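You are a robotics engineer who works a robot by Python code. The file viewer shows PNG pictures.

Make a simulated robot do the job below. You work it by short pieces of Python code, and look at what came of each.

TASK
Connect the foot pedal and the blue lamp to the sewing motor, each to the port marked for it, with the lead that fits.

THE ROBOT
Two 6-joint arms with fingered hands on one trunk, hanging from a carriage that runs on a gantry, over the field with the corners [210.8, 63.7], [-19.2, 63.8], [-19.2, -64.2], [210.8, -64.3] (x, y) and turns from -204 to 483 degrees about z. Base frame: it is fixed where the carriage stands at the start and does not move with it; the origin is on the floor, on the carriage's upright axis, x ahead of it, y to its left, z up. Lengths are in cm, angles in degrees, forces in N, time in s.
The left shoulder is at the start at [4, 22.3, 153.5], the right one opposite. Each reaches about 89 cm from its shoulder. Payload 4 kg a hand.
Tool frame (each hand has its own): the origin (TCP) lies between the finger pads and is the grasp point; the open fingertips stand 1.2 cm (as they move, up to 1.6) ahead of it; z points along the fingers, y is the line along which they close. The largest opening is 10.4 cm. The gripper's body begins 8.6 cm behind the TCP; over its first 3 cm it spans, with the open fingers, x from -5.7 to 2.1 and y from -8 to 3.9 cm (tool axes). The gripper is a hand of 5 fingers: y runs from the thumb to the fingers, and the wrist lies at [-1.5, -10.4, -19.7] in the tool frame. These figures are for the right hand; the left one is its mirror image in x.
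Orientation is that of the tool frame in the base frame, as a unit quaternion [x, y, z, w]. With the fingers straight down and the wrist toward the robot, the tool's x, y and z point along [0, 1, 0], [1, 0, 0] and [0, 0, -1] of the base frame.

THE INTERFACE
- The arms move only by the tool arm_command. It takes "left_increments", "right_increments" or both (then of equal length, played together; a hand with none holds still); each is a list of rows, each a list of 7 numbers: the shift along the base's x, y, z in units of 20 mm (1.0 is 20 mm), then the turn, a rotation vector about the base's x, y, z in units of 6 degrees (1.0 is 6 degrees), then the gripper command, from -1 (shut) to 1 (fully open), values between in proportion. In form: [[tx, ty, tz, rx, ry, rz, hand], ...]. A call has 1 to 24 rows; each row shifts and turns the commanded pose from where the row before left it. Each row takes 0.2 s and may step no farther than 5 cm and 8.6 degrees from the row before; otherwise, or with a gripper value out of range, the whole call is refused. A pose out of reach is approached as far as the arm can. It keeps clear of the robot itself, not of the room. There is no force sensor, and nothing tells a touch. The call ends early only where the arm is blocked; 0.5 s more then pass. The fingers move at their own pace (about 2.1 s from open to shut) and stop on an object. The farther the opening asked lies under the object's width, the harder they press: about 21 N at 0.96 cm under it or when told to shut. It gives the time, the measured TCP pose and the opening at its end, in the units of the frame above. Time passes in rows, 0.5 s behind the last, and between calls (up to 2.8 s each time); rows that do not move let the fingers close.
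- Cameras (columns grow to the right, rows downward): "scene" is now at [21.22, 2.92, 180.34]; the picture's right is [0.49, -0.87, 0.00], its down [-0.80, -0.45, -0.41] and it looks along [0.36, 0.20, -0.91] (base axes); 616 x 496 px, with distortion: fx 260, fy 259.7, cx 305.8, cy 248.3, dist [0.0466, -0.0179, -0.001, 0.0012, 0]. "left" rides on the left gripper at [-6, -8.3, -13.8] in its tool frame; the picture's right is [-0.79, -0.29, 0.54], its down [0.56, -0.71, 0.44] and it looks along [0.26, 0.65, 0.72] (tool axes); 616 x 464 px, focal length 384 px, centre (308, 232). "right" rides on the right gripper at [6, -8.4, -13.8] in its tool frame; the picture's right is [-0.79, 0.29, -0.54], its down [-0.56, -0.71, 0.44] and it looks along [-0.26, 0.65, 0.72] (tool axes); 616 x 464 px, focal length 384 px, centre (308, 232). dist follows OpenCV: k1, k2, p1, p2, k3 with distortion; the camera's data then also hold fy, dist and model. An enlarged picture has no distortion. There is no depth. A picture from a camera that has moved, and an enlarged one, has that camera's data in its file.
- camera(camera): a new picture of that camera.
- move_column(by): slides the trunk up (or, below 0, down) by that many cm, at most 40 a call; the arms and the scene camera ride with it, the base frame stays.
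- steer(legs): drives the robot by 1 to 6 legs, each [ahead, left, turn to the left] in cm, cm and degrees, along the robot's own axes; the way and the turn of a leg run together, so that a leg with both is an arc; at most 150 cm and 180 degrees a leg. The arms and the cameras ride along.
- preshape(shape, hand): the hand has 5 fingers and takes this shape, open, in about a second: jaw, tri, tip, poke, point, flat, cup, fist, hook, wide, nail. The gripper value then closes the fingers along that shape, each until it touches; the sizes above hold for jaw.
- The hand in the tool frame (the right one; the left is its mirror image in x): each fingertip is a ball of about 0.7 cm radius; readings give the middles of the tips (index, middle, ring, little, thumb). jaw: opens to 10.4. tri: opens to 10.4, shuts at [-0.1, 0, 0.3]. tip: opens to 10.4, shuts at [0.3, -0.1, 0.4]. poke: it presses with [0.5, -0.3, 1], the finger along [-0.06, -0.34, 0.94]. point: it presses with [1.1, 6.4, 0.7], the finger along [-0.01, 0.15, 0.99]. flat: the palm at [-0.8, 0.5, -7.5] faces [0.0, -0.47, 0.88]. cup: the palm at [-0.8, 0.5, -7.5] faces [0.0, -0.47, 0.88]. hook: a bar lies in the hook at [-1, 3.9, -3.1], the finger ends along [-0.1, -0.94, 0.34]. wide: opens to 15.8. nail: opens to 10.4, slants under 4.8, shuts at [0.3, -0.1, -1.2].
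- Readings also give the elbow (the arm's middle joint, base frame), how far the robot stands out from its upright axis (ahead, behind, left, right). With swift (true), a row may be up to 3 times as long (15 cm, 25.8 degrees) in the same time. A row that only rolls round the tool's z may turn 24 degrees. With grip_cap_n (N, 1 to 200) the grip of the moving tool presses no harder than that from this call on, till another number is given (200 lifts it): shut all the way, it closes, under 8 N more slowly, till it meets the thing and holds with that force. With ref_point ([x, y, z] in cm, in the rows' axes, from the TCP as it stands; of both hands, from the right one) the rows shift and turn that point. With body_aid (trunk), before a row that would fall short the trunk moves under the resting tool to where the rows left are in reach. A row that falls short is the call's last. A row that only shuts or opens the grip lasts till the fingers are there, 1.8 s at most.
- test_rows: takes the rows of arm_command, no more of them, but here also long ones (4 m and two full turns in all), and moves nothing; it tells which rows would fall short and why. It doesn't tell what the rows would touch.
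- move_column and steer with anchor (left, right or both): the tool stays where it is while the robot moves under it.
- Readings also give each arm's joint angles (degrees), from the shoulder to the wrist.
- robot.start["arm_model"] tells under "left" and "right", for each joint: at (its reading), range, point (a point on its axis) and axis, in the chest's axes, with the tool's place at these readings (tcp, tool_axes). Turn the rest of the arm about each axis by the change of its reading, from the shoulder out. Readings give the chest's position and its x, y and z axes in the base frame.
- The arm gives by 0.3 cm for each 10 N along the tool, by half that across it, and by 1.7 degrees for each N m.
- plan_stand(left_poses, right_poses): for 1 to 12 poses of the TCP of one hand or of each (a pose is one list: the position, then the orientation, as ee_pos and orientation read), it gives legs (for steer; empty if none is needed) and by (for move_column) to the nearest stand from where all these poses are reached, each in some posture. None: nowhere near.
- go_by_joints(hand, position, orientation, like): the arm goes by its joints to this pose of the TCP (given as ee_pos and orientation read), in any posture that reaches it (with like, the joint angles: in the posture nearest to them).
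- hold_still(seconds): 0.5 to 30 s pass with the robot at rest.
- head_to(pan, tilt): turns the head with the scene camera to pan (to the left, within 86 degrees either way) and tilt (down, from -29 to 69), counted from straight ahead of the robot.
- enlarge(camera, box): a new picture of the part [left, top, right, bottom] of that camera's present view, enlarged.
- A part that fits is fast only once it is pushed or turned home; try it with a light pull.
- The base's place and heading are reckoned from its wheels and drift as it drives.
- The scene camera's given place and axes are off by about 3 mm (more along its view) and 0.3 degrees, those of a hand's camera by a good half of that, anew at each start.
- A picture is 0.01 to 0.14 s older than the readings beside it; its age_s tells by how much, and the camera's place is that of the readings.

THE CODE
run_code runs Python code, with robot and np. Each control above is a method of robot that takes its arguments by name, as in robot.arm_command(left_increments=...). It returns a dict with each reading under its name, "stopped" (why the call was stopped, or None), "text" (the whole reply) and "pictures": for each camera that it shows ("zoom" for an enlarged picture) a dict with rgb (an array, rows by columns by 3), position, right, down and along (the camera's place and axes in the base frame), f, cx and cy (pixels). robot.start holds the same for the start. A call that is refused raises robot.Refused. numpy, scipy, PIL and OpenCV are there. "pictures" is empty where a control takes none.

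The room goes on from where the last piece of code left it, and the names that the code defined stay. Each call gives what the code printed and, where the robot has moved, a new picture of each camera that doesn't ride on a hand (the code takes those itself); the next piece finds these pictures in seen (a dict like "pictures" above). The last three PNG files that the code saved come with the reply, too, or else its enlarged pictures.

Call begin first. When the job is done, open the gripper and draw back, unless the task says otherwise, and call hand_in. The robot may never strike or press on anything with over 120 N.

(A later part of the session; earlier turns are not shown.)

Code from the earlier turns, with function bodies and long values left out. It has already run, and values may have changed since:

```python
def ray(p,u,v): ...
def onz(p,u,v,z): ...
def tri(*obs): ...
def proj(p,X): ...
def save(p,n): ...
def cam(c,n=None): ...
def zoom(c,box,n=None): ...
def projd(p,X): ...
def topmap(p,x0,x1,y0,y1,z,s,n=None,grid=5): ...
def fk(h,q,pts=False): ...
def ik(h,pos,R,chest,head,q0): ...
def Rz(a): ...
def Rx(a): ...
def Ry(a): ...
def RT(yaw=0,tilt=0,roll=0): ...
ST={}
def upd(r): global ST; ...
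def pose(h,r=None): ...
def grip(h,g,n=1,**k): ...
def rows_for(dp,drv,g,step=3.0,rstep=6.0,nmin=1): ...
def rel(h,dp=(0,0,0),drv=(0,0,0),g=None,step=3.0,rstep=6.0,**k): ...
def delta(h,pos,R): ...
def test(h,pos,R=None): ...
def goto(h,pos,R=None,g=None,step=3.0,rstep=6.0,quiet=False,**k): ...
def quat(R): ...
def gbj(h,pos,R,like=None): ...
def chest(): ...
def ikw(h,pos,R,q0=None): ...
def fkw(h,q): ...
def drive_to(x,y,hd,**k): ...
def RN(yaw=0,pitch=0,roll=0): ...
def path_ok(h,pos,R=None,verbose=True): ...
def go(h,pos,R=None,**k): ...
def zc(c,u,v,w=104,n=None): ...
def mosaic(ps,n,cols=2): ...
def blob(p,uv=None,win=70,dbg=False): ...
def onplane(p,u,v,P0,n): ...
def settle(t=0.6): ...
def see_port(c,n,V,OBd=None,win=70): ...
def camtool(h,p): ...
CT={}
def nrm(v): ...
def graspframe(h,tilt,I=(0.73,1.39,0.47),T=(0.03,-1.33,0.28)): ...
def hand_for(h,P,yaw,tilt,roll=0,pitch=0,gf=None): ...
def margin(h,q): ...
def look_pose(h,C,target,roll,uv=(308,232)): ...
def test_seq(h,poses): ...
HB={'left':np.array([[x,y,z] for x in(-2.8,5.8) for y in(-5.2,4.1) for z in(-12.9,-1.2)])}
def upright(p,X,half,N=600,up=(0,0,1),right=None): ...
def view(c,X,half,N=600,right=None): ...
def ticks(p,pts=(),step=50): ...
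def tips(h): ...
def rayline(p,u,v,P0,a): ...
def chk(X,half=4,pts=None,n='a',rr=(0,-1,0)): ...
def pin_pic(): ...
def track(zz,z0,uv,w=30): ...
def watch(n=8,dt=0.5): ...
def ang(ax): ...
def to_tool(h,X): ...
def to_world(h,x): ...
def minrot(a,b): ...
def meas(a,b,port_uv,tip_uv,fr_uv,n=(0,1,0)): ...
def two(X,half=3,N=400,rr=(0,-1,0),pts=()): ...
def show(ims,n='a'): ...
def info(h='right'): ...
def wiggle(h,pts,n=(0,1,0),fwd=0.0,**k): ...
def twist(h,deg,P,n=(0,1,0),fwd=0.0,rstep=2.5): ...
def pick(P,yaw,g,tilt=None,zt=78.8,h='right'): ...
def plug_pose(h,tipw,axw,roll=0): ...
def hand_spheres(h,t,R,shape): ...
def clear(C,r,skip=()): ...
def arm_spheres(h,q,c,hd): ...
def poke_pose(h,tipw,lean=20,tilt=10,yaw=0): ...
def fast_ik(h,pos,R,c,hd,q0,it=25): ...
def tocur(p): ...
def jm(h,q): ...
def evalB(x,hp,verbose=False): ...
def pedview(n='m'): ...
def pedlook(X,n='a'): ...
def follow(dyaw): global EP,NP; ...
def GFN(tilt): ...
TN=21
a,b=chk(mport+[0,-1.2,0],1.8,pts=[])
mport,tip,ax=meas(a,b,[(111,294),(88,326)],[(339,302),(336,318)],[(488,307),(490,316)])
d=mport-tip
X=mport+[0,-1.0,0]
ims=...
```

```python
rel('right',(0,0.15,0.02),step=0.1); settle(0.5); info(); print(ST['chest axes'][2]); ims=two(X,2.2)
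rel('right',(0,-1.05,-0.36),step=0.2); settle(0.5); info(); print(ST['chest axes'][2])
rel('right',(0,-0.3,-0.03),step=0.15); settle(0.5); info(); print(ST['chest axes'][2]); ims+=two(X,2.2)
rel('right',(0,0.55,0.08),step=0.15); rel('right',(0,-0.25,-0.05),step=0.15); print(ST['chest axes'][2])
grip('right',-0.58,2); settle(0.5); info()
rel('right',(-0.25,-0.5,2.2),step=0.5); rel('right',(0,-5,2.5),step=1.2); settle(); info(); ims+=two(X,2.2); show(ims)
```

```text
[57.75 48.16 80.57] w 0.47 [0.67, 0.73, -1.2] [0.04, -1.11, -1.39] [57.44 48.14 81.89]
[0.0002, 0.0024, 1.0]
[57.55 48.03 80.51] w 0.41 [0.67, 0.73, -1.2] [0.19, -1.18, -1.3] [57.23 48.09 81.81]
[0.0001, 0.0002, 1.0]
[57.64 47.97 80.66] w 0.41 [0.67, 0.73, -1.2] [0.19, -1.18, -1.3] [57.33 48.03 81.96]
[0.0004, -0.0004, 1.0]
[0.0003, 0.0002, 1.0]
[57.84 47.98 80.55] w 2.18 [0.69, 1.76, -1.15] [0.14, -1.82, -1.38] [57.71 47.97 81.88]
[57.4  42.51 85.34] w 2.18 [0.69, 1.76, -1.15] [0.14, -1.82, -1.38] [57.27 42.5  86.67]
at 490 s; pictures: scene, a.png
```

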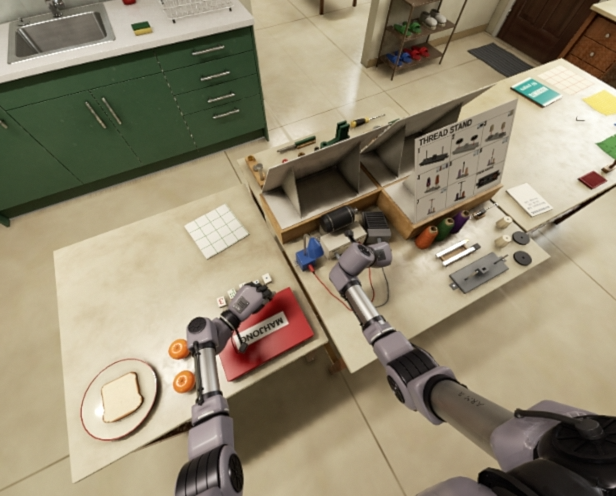

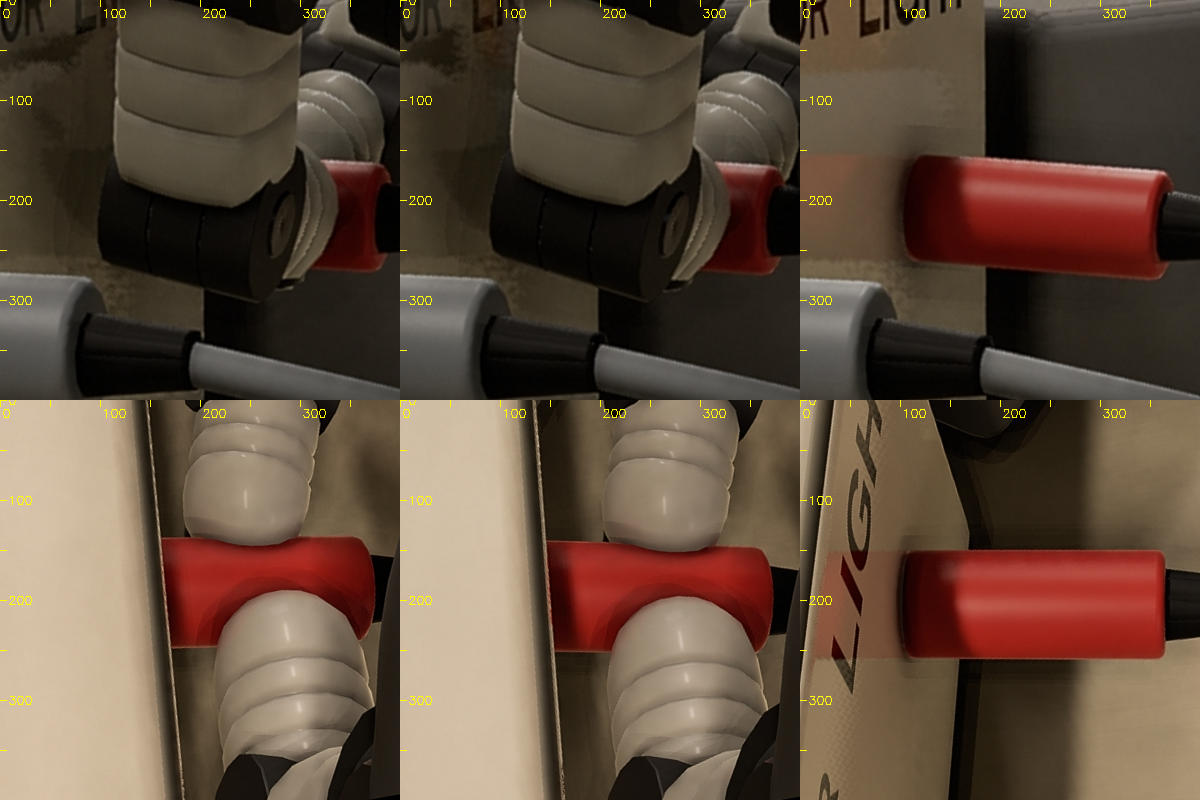

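```python
go('right',(57,36,95),RN(-45,10),step=2.5,rstep=5)
go('right',(57,42,96),RN(0,-12),step=2.5,rstep=5); settle()
V=cam('right','b')
PP=[np.array([36.3,48.8,81.5]),np.array([47.3,48.7,81.5]),np.array([57.4,48.8,81.5]),np.array([64.8,46.7,81.5])]
ims=[]
for X_ in PP: ims+=[view('left',X_,2.4,380),view('right',X_,2.4,380,right=(0,-1,0))]
show(ims)
```

```text
right at [57.02 36.05 94.94] err [-0.02 -0.05  0.06] [ 0.16 -0.09 -0.15] q [-8.4, 13.5, 0.0, 108.2, -21.6, -67.6, 51.0]
right at [57.04 41.87 95.99] err [-0.04  0.13  0.01] [-0.07 -0.01 -0.11] q [11.5, 26.3, 0.0, 96.4, 26.8, -82.3, 0.5]
at 496 s; pictures: scene, b.png, a.png
```

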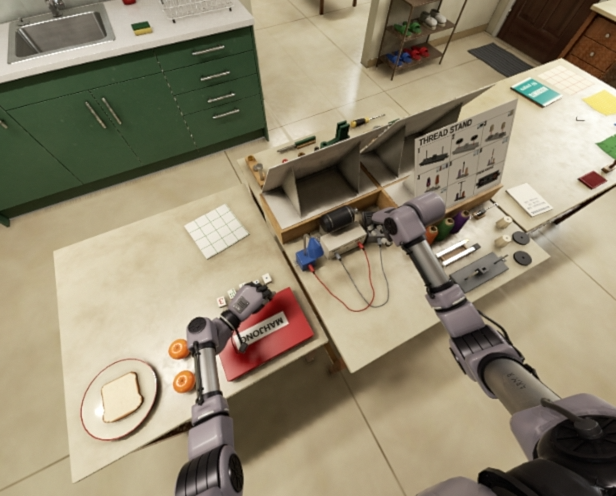

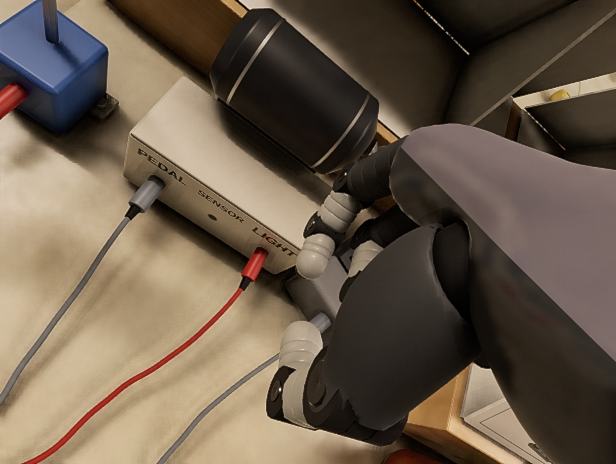

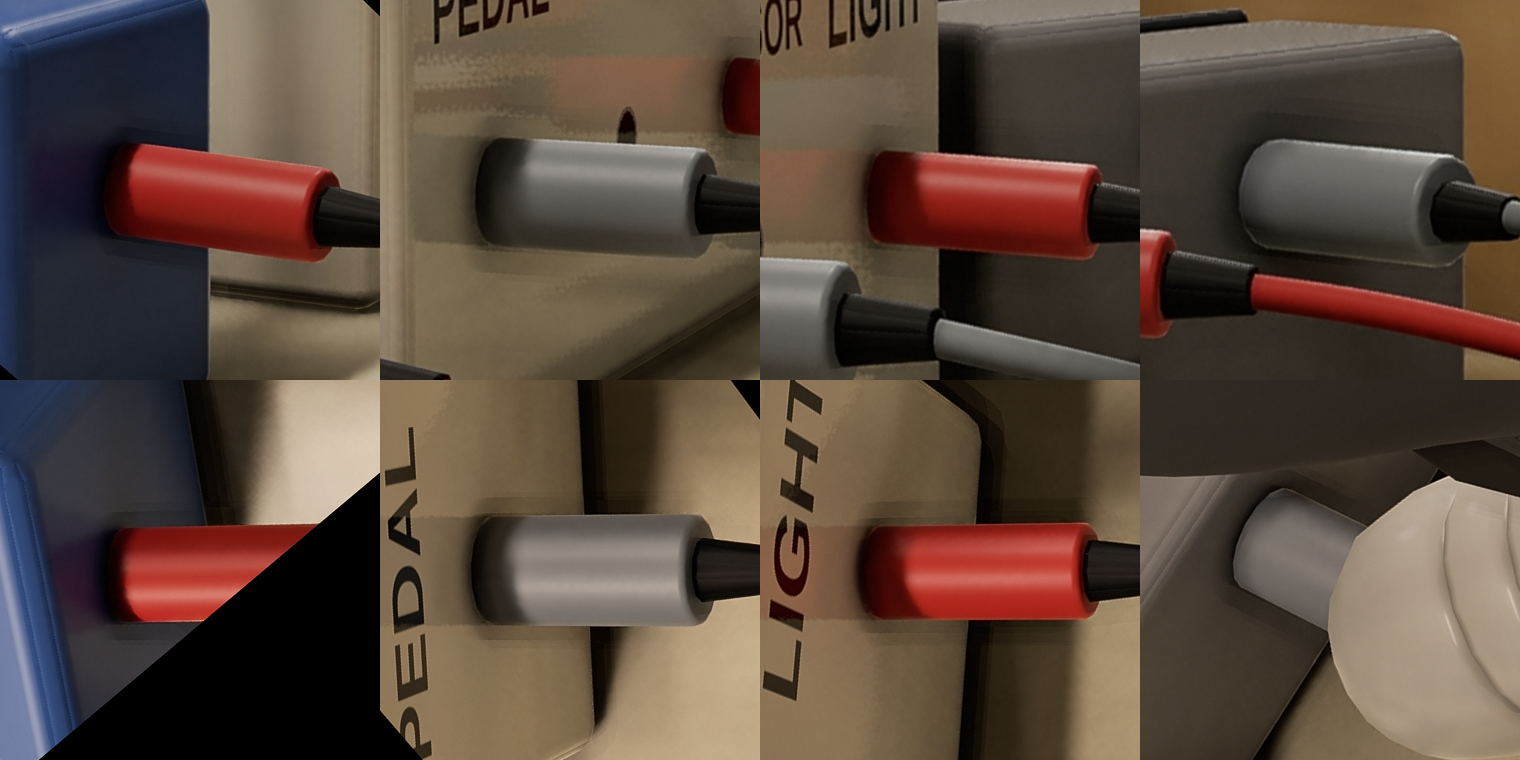

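```python
go('right',(57,36,95),RN(-45,10),step=2.5,rstep=5)
t,R=hand_for('right',(55,44,88.5),0,TN,8,gf=GFN(TN)); t=t+np.array([50,48.6,104.5])-(t+R@CT['right'][0]); print(t,clear(*hand_spheres('right',t,R,'tip')))
go('right',t,R,step=2,rstep=5); settle()
V=cam('right','b'); print([projd(V,X_) for X_ in PP])
ims=[view('right',X_+[0,0.6,0],1.5,380,right=(0,-1,0)) for X_ in PP[1:]]
mosaic(ims,'a',3); topmap(V,56,78,40,60,83.3,25,'m',grid=2)
```

```text
right at [56.95 36.16 95.19] err [ 0.05 -0.16 -0.19] [-0.12  0.14 -0.16] q [-8.5, 13.7, 0.0, 108.5, -21.6, -67.5, 51.2]
[55.17 46.27 88.08] {'motorbox': 4.0, 'shade': 4.7, 'motor': 6.6}
right at [55.25 46.18 87.93] err [-0.08  0.09  0.15] [-0.17 -0.37  0.39] q [16.3, 4.8, 0.0, 71.9, -25.4, -77.2, 110.5]
[array([112.76, 886.23]), array([200.24, 498.57]), array([242.21, 298.11]), array([293.68, 203.95])]
at 502 s; pictures: scene, b.png, a.png, m.png
```

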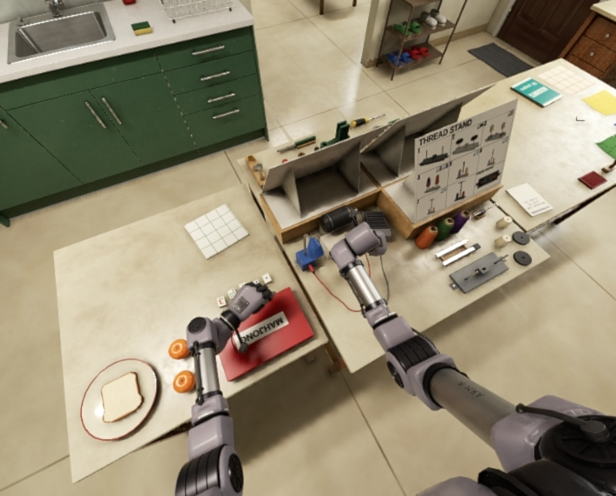

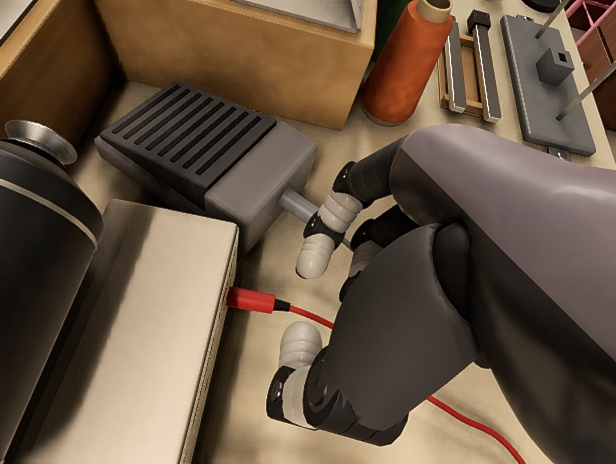

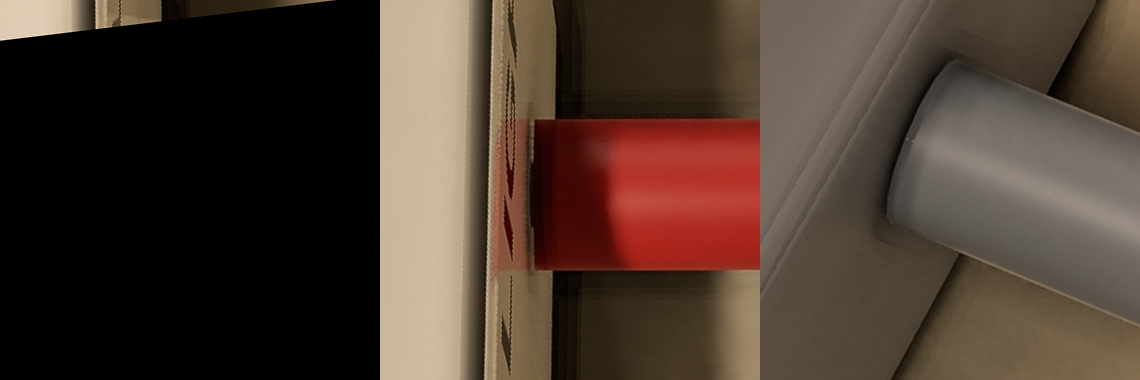

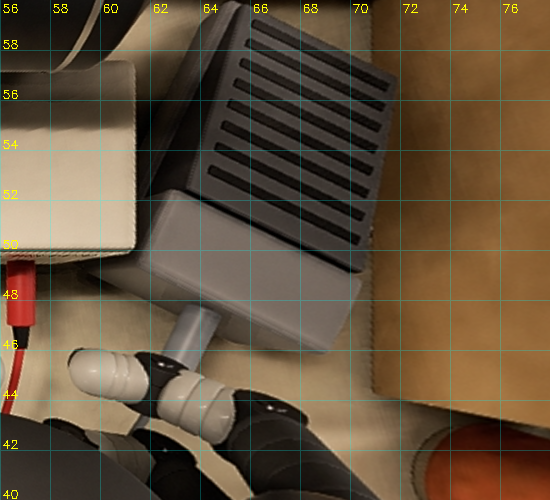

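```python
t,R=hand_for('right',(55,44,88.5),0,TN,22,gf=GFN(TN)); t=t+np.array([51,48.6,105.5])-(t+R@CT['right'][0]); print(t,clear(*hand_spheres('right',t,R,'tip')))
go('right',t,R,step=1.5,rstep=3); settle()
V=cam('right','b'); print([projd(V,X_) for X_ in PP])
ims=[view('right',X_+[0,0.6,0],1.5,450,right=(0,-1,0)) for X_ in PP[1:3]]
mosaic(ims,'a',2)
```

```text
[52.04 46.27 88.32] {'motorbox': 3.8, 'motor': 6.6, 'shade': 7.1}
right at [51.89 46.35 88.24] err [ 0.15 -0.08  0.08] [-0.13 -0.05  0.13] q [16.8, 6.4, 0.0, 76.9, -9.8, -83.1, 107.9]
[array([180.58, 625.48]), array([232.35, 390.62]), array([266.06, 223.79]), array([316.85, 130.29])]
at 504 s; pictures: scene, b.png, a.png
```

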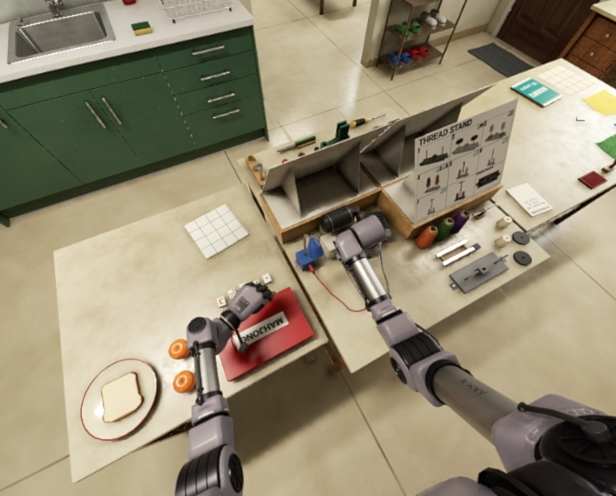

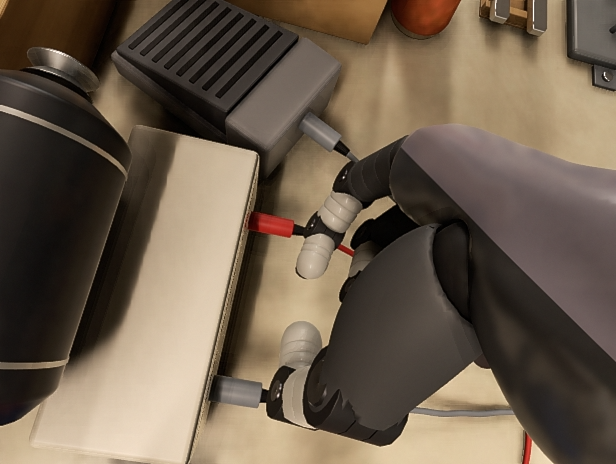

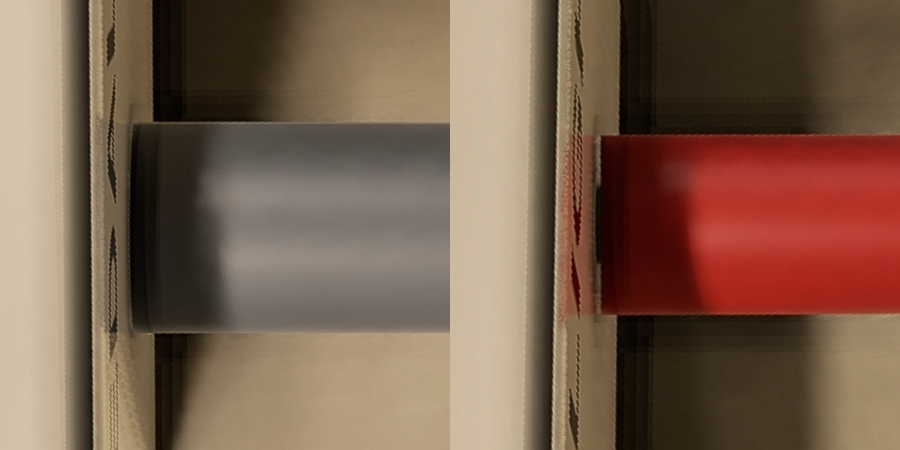

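```python
go('right',(56,38,95),hand_for('right',(0,0,0),10,TN,15,gf=GFN(TN))[1],step=2.5,rstep=4)
c0,h0=chest(); drive_to(c0[0],c0[1]+9,h0,anchor='right')
t,R=look_pose('left',np.array((6,47.6,92.),float),(45,49,81.5),12,(470,170)); B=t+HB['left']@R.T; print(t,B.min(0),B.max(0),ikw('left',t,R)); tx=test('left',t,R); print(tx[:150])
if 'fall short' not in tx:
    go('left',t,R,step=1.5,rstep=3); settle()
    ims=[view('left',X_+[0,0.6,0],1.5,450) for X_ in PP[:3]]; mosaic(ims,'a',3)
```

```text
right at [55.98 37.84 95.07] err [ 0.02  0.16 -0.07] [ 0.19  0.05 -0.3 ] q [1.6, 16.3, 0.0, 105.1, -4.9, -92.4, 98.7]
(array([ 13.09,   2.86, 140.59]), 87.67320884276087) [12.92, 2.8, 87.6]
[20.34 56.66 88.31] [ 7.58 50.49 85.3 ] [ 23.15  62.16 101.78] (array([  25.24,   -8.59,    0.  ,   54.49,   72.32,  -70.42, -109.46]), np.float64(4.155559982985731e-14))
every row is in reach
left fingertips at the last pose, as now bent (base frame): [[16.4, 54.5, 92.0], [16.1, 56.2, 92.3], [15.3, 57.6, 92.9], [14.8, 
left at [20.34 56.69 88.3 ] err [-0.   -0.03  0.01] [ 0.   -0.14 -0.12] q [25.5, -8.5, 0.0, 54.2, 72.3, -70.4, -109.4]
at 510 s; pictures: scene, a.png
```

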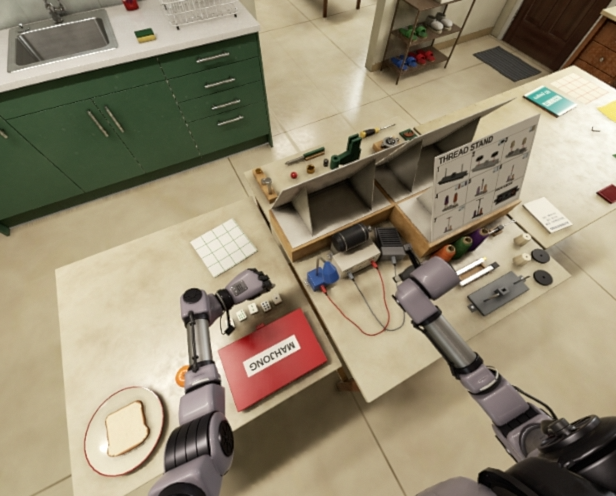

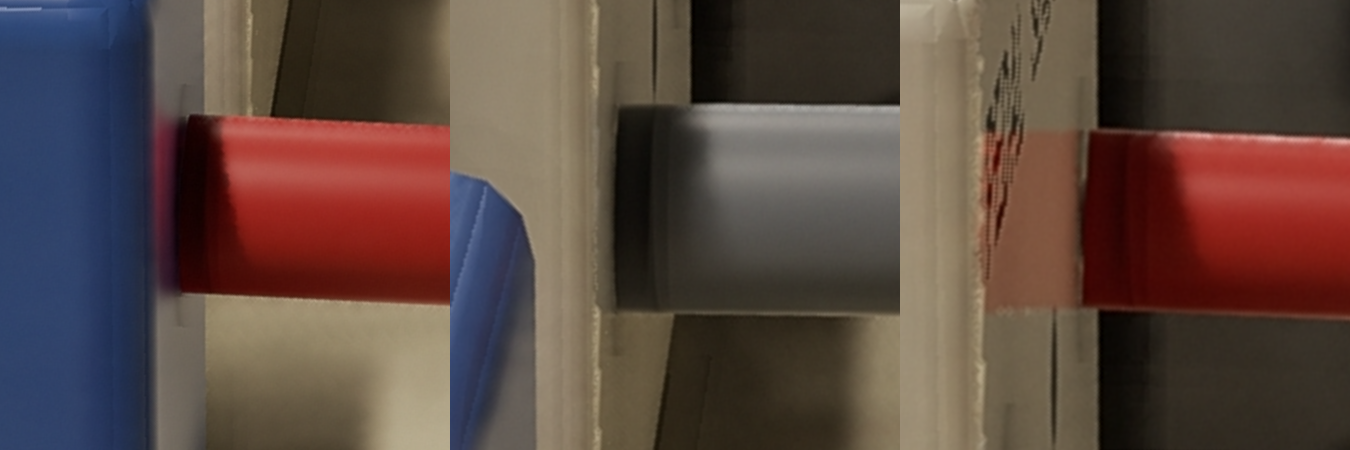

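```python
go('right',(58,34,102),step=2.5)
go('left',pose('left')[0]+[-8,-2,8],step=2.5)
upd(robot.move_column(by=10))
c0,h0=chest(); drive_to(c0[0],c0[1]-16,h0)
for h in ('left','right'):
    upd(robot.preshape(shape='jaw',hand=h)); grip(h,1,2)
settle(2)
print(pose('left')[0],pose('right')[0],ST['left_gripper_width'],ST['right_gripper_width'])
Sc=cam('scene'); f_=zc('scene',*projd(Sc,np.array([52,42,80.])),140,'a')
m1=topmap(robot.start['pictures']['scene'],-35,110,5,70,78.5,6,None,grid=0); m2=topmap(Sc,-35,110,5,70,78.5,6,None,grid=0); mosaic([m1,m2],'m',1)
```

```text
right at [ 57.93  34.04 101.83] err [ 0.07 -0.04  0.17] [0. 0. 0.] q [-35.6, 61.8, 0.0, 136.5, 20.6, -86.2, 140.8]
left at [12.34 54.7  96.3 ] err [-0.04  0.04 -0.04] [0. 0. 0.] q [14.8, -0.9, 0.0, 85.8, 74.1, -79.7, -89.8]
(array([ 13.3 , -12.9 , 150.37]), 87.56420432002078) [13.27, -12.82, 87.8]
[ 12.66  39.04 106.25] [ 58.12  18.35 111.75] 9.7 10.15
at 522 s; pictures: scene, a.png, m.png
```

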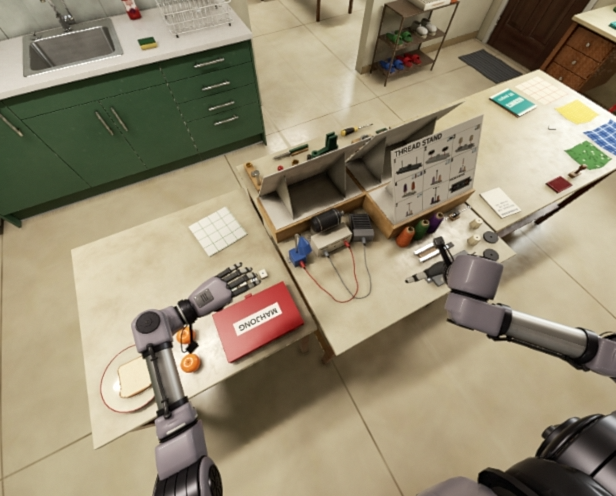

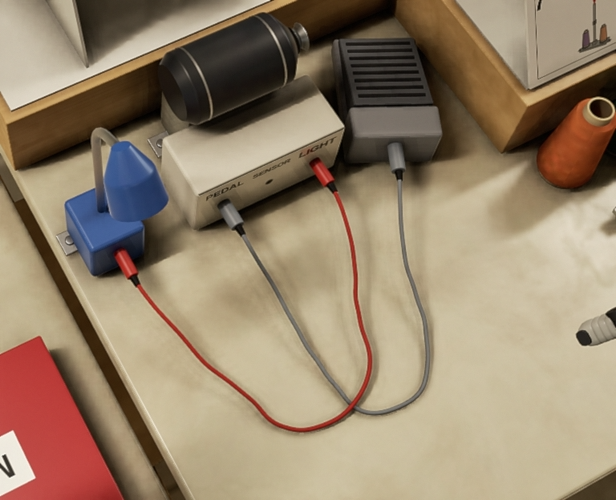

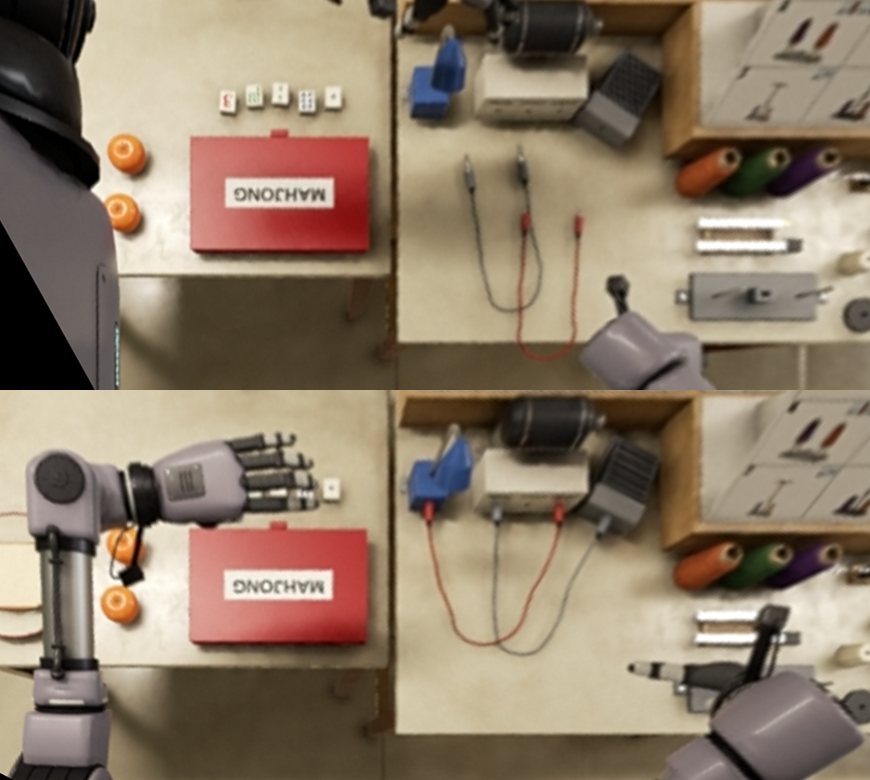

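Request:
hand_in()

```text
Handed in.
```

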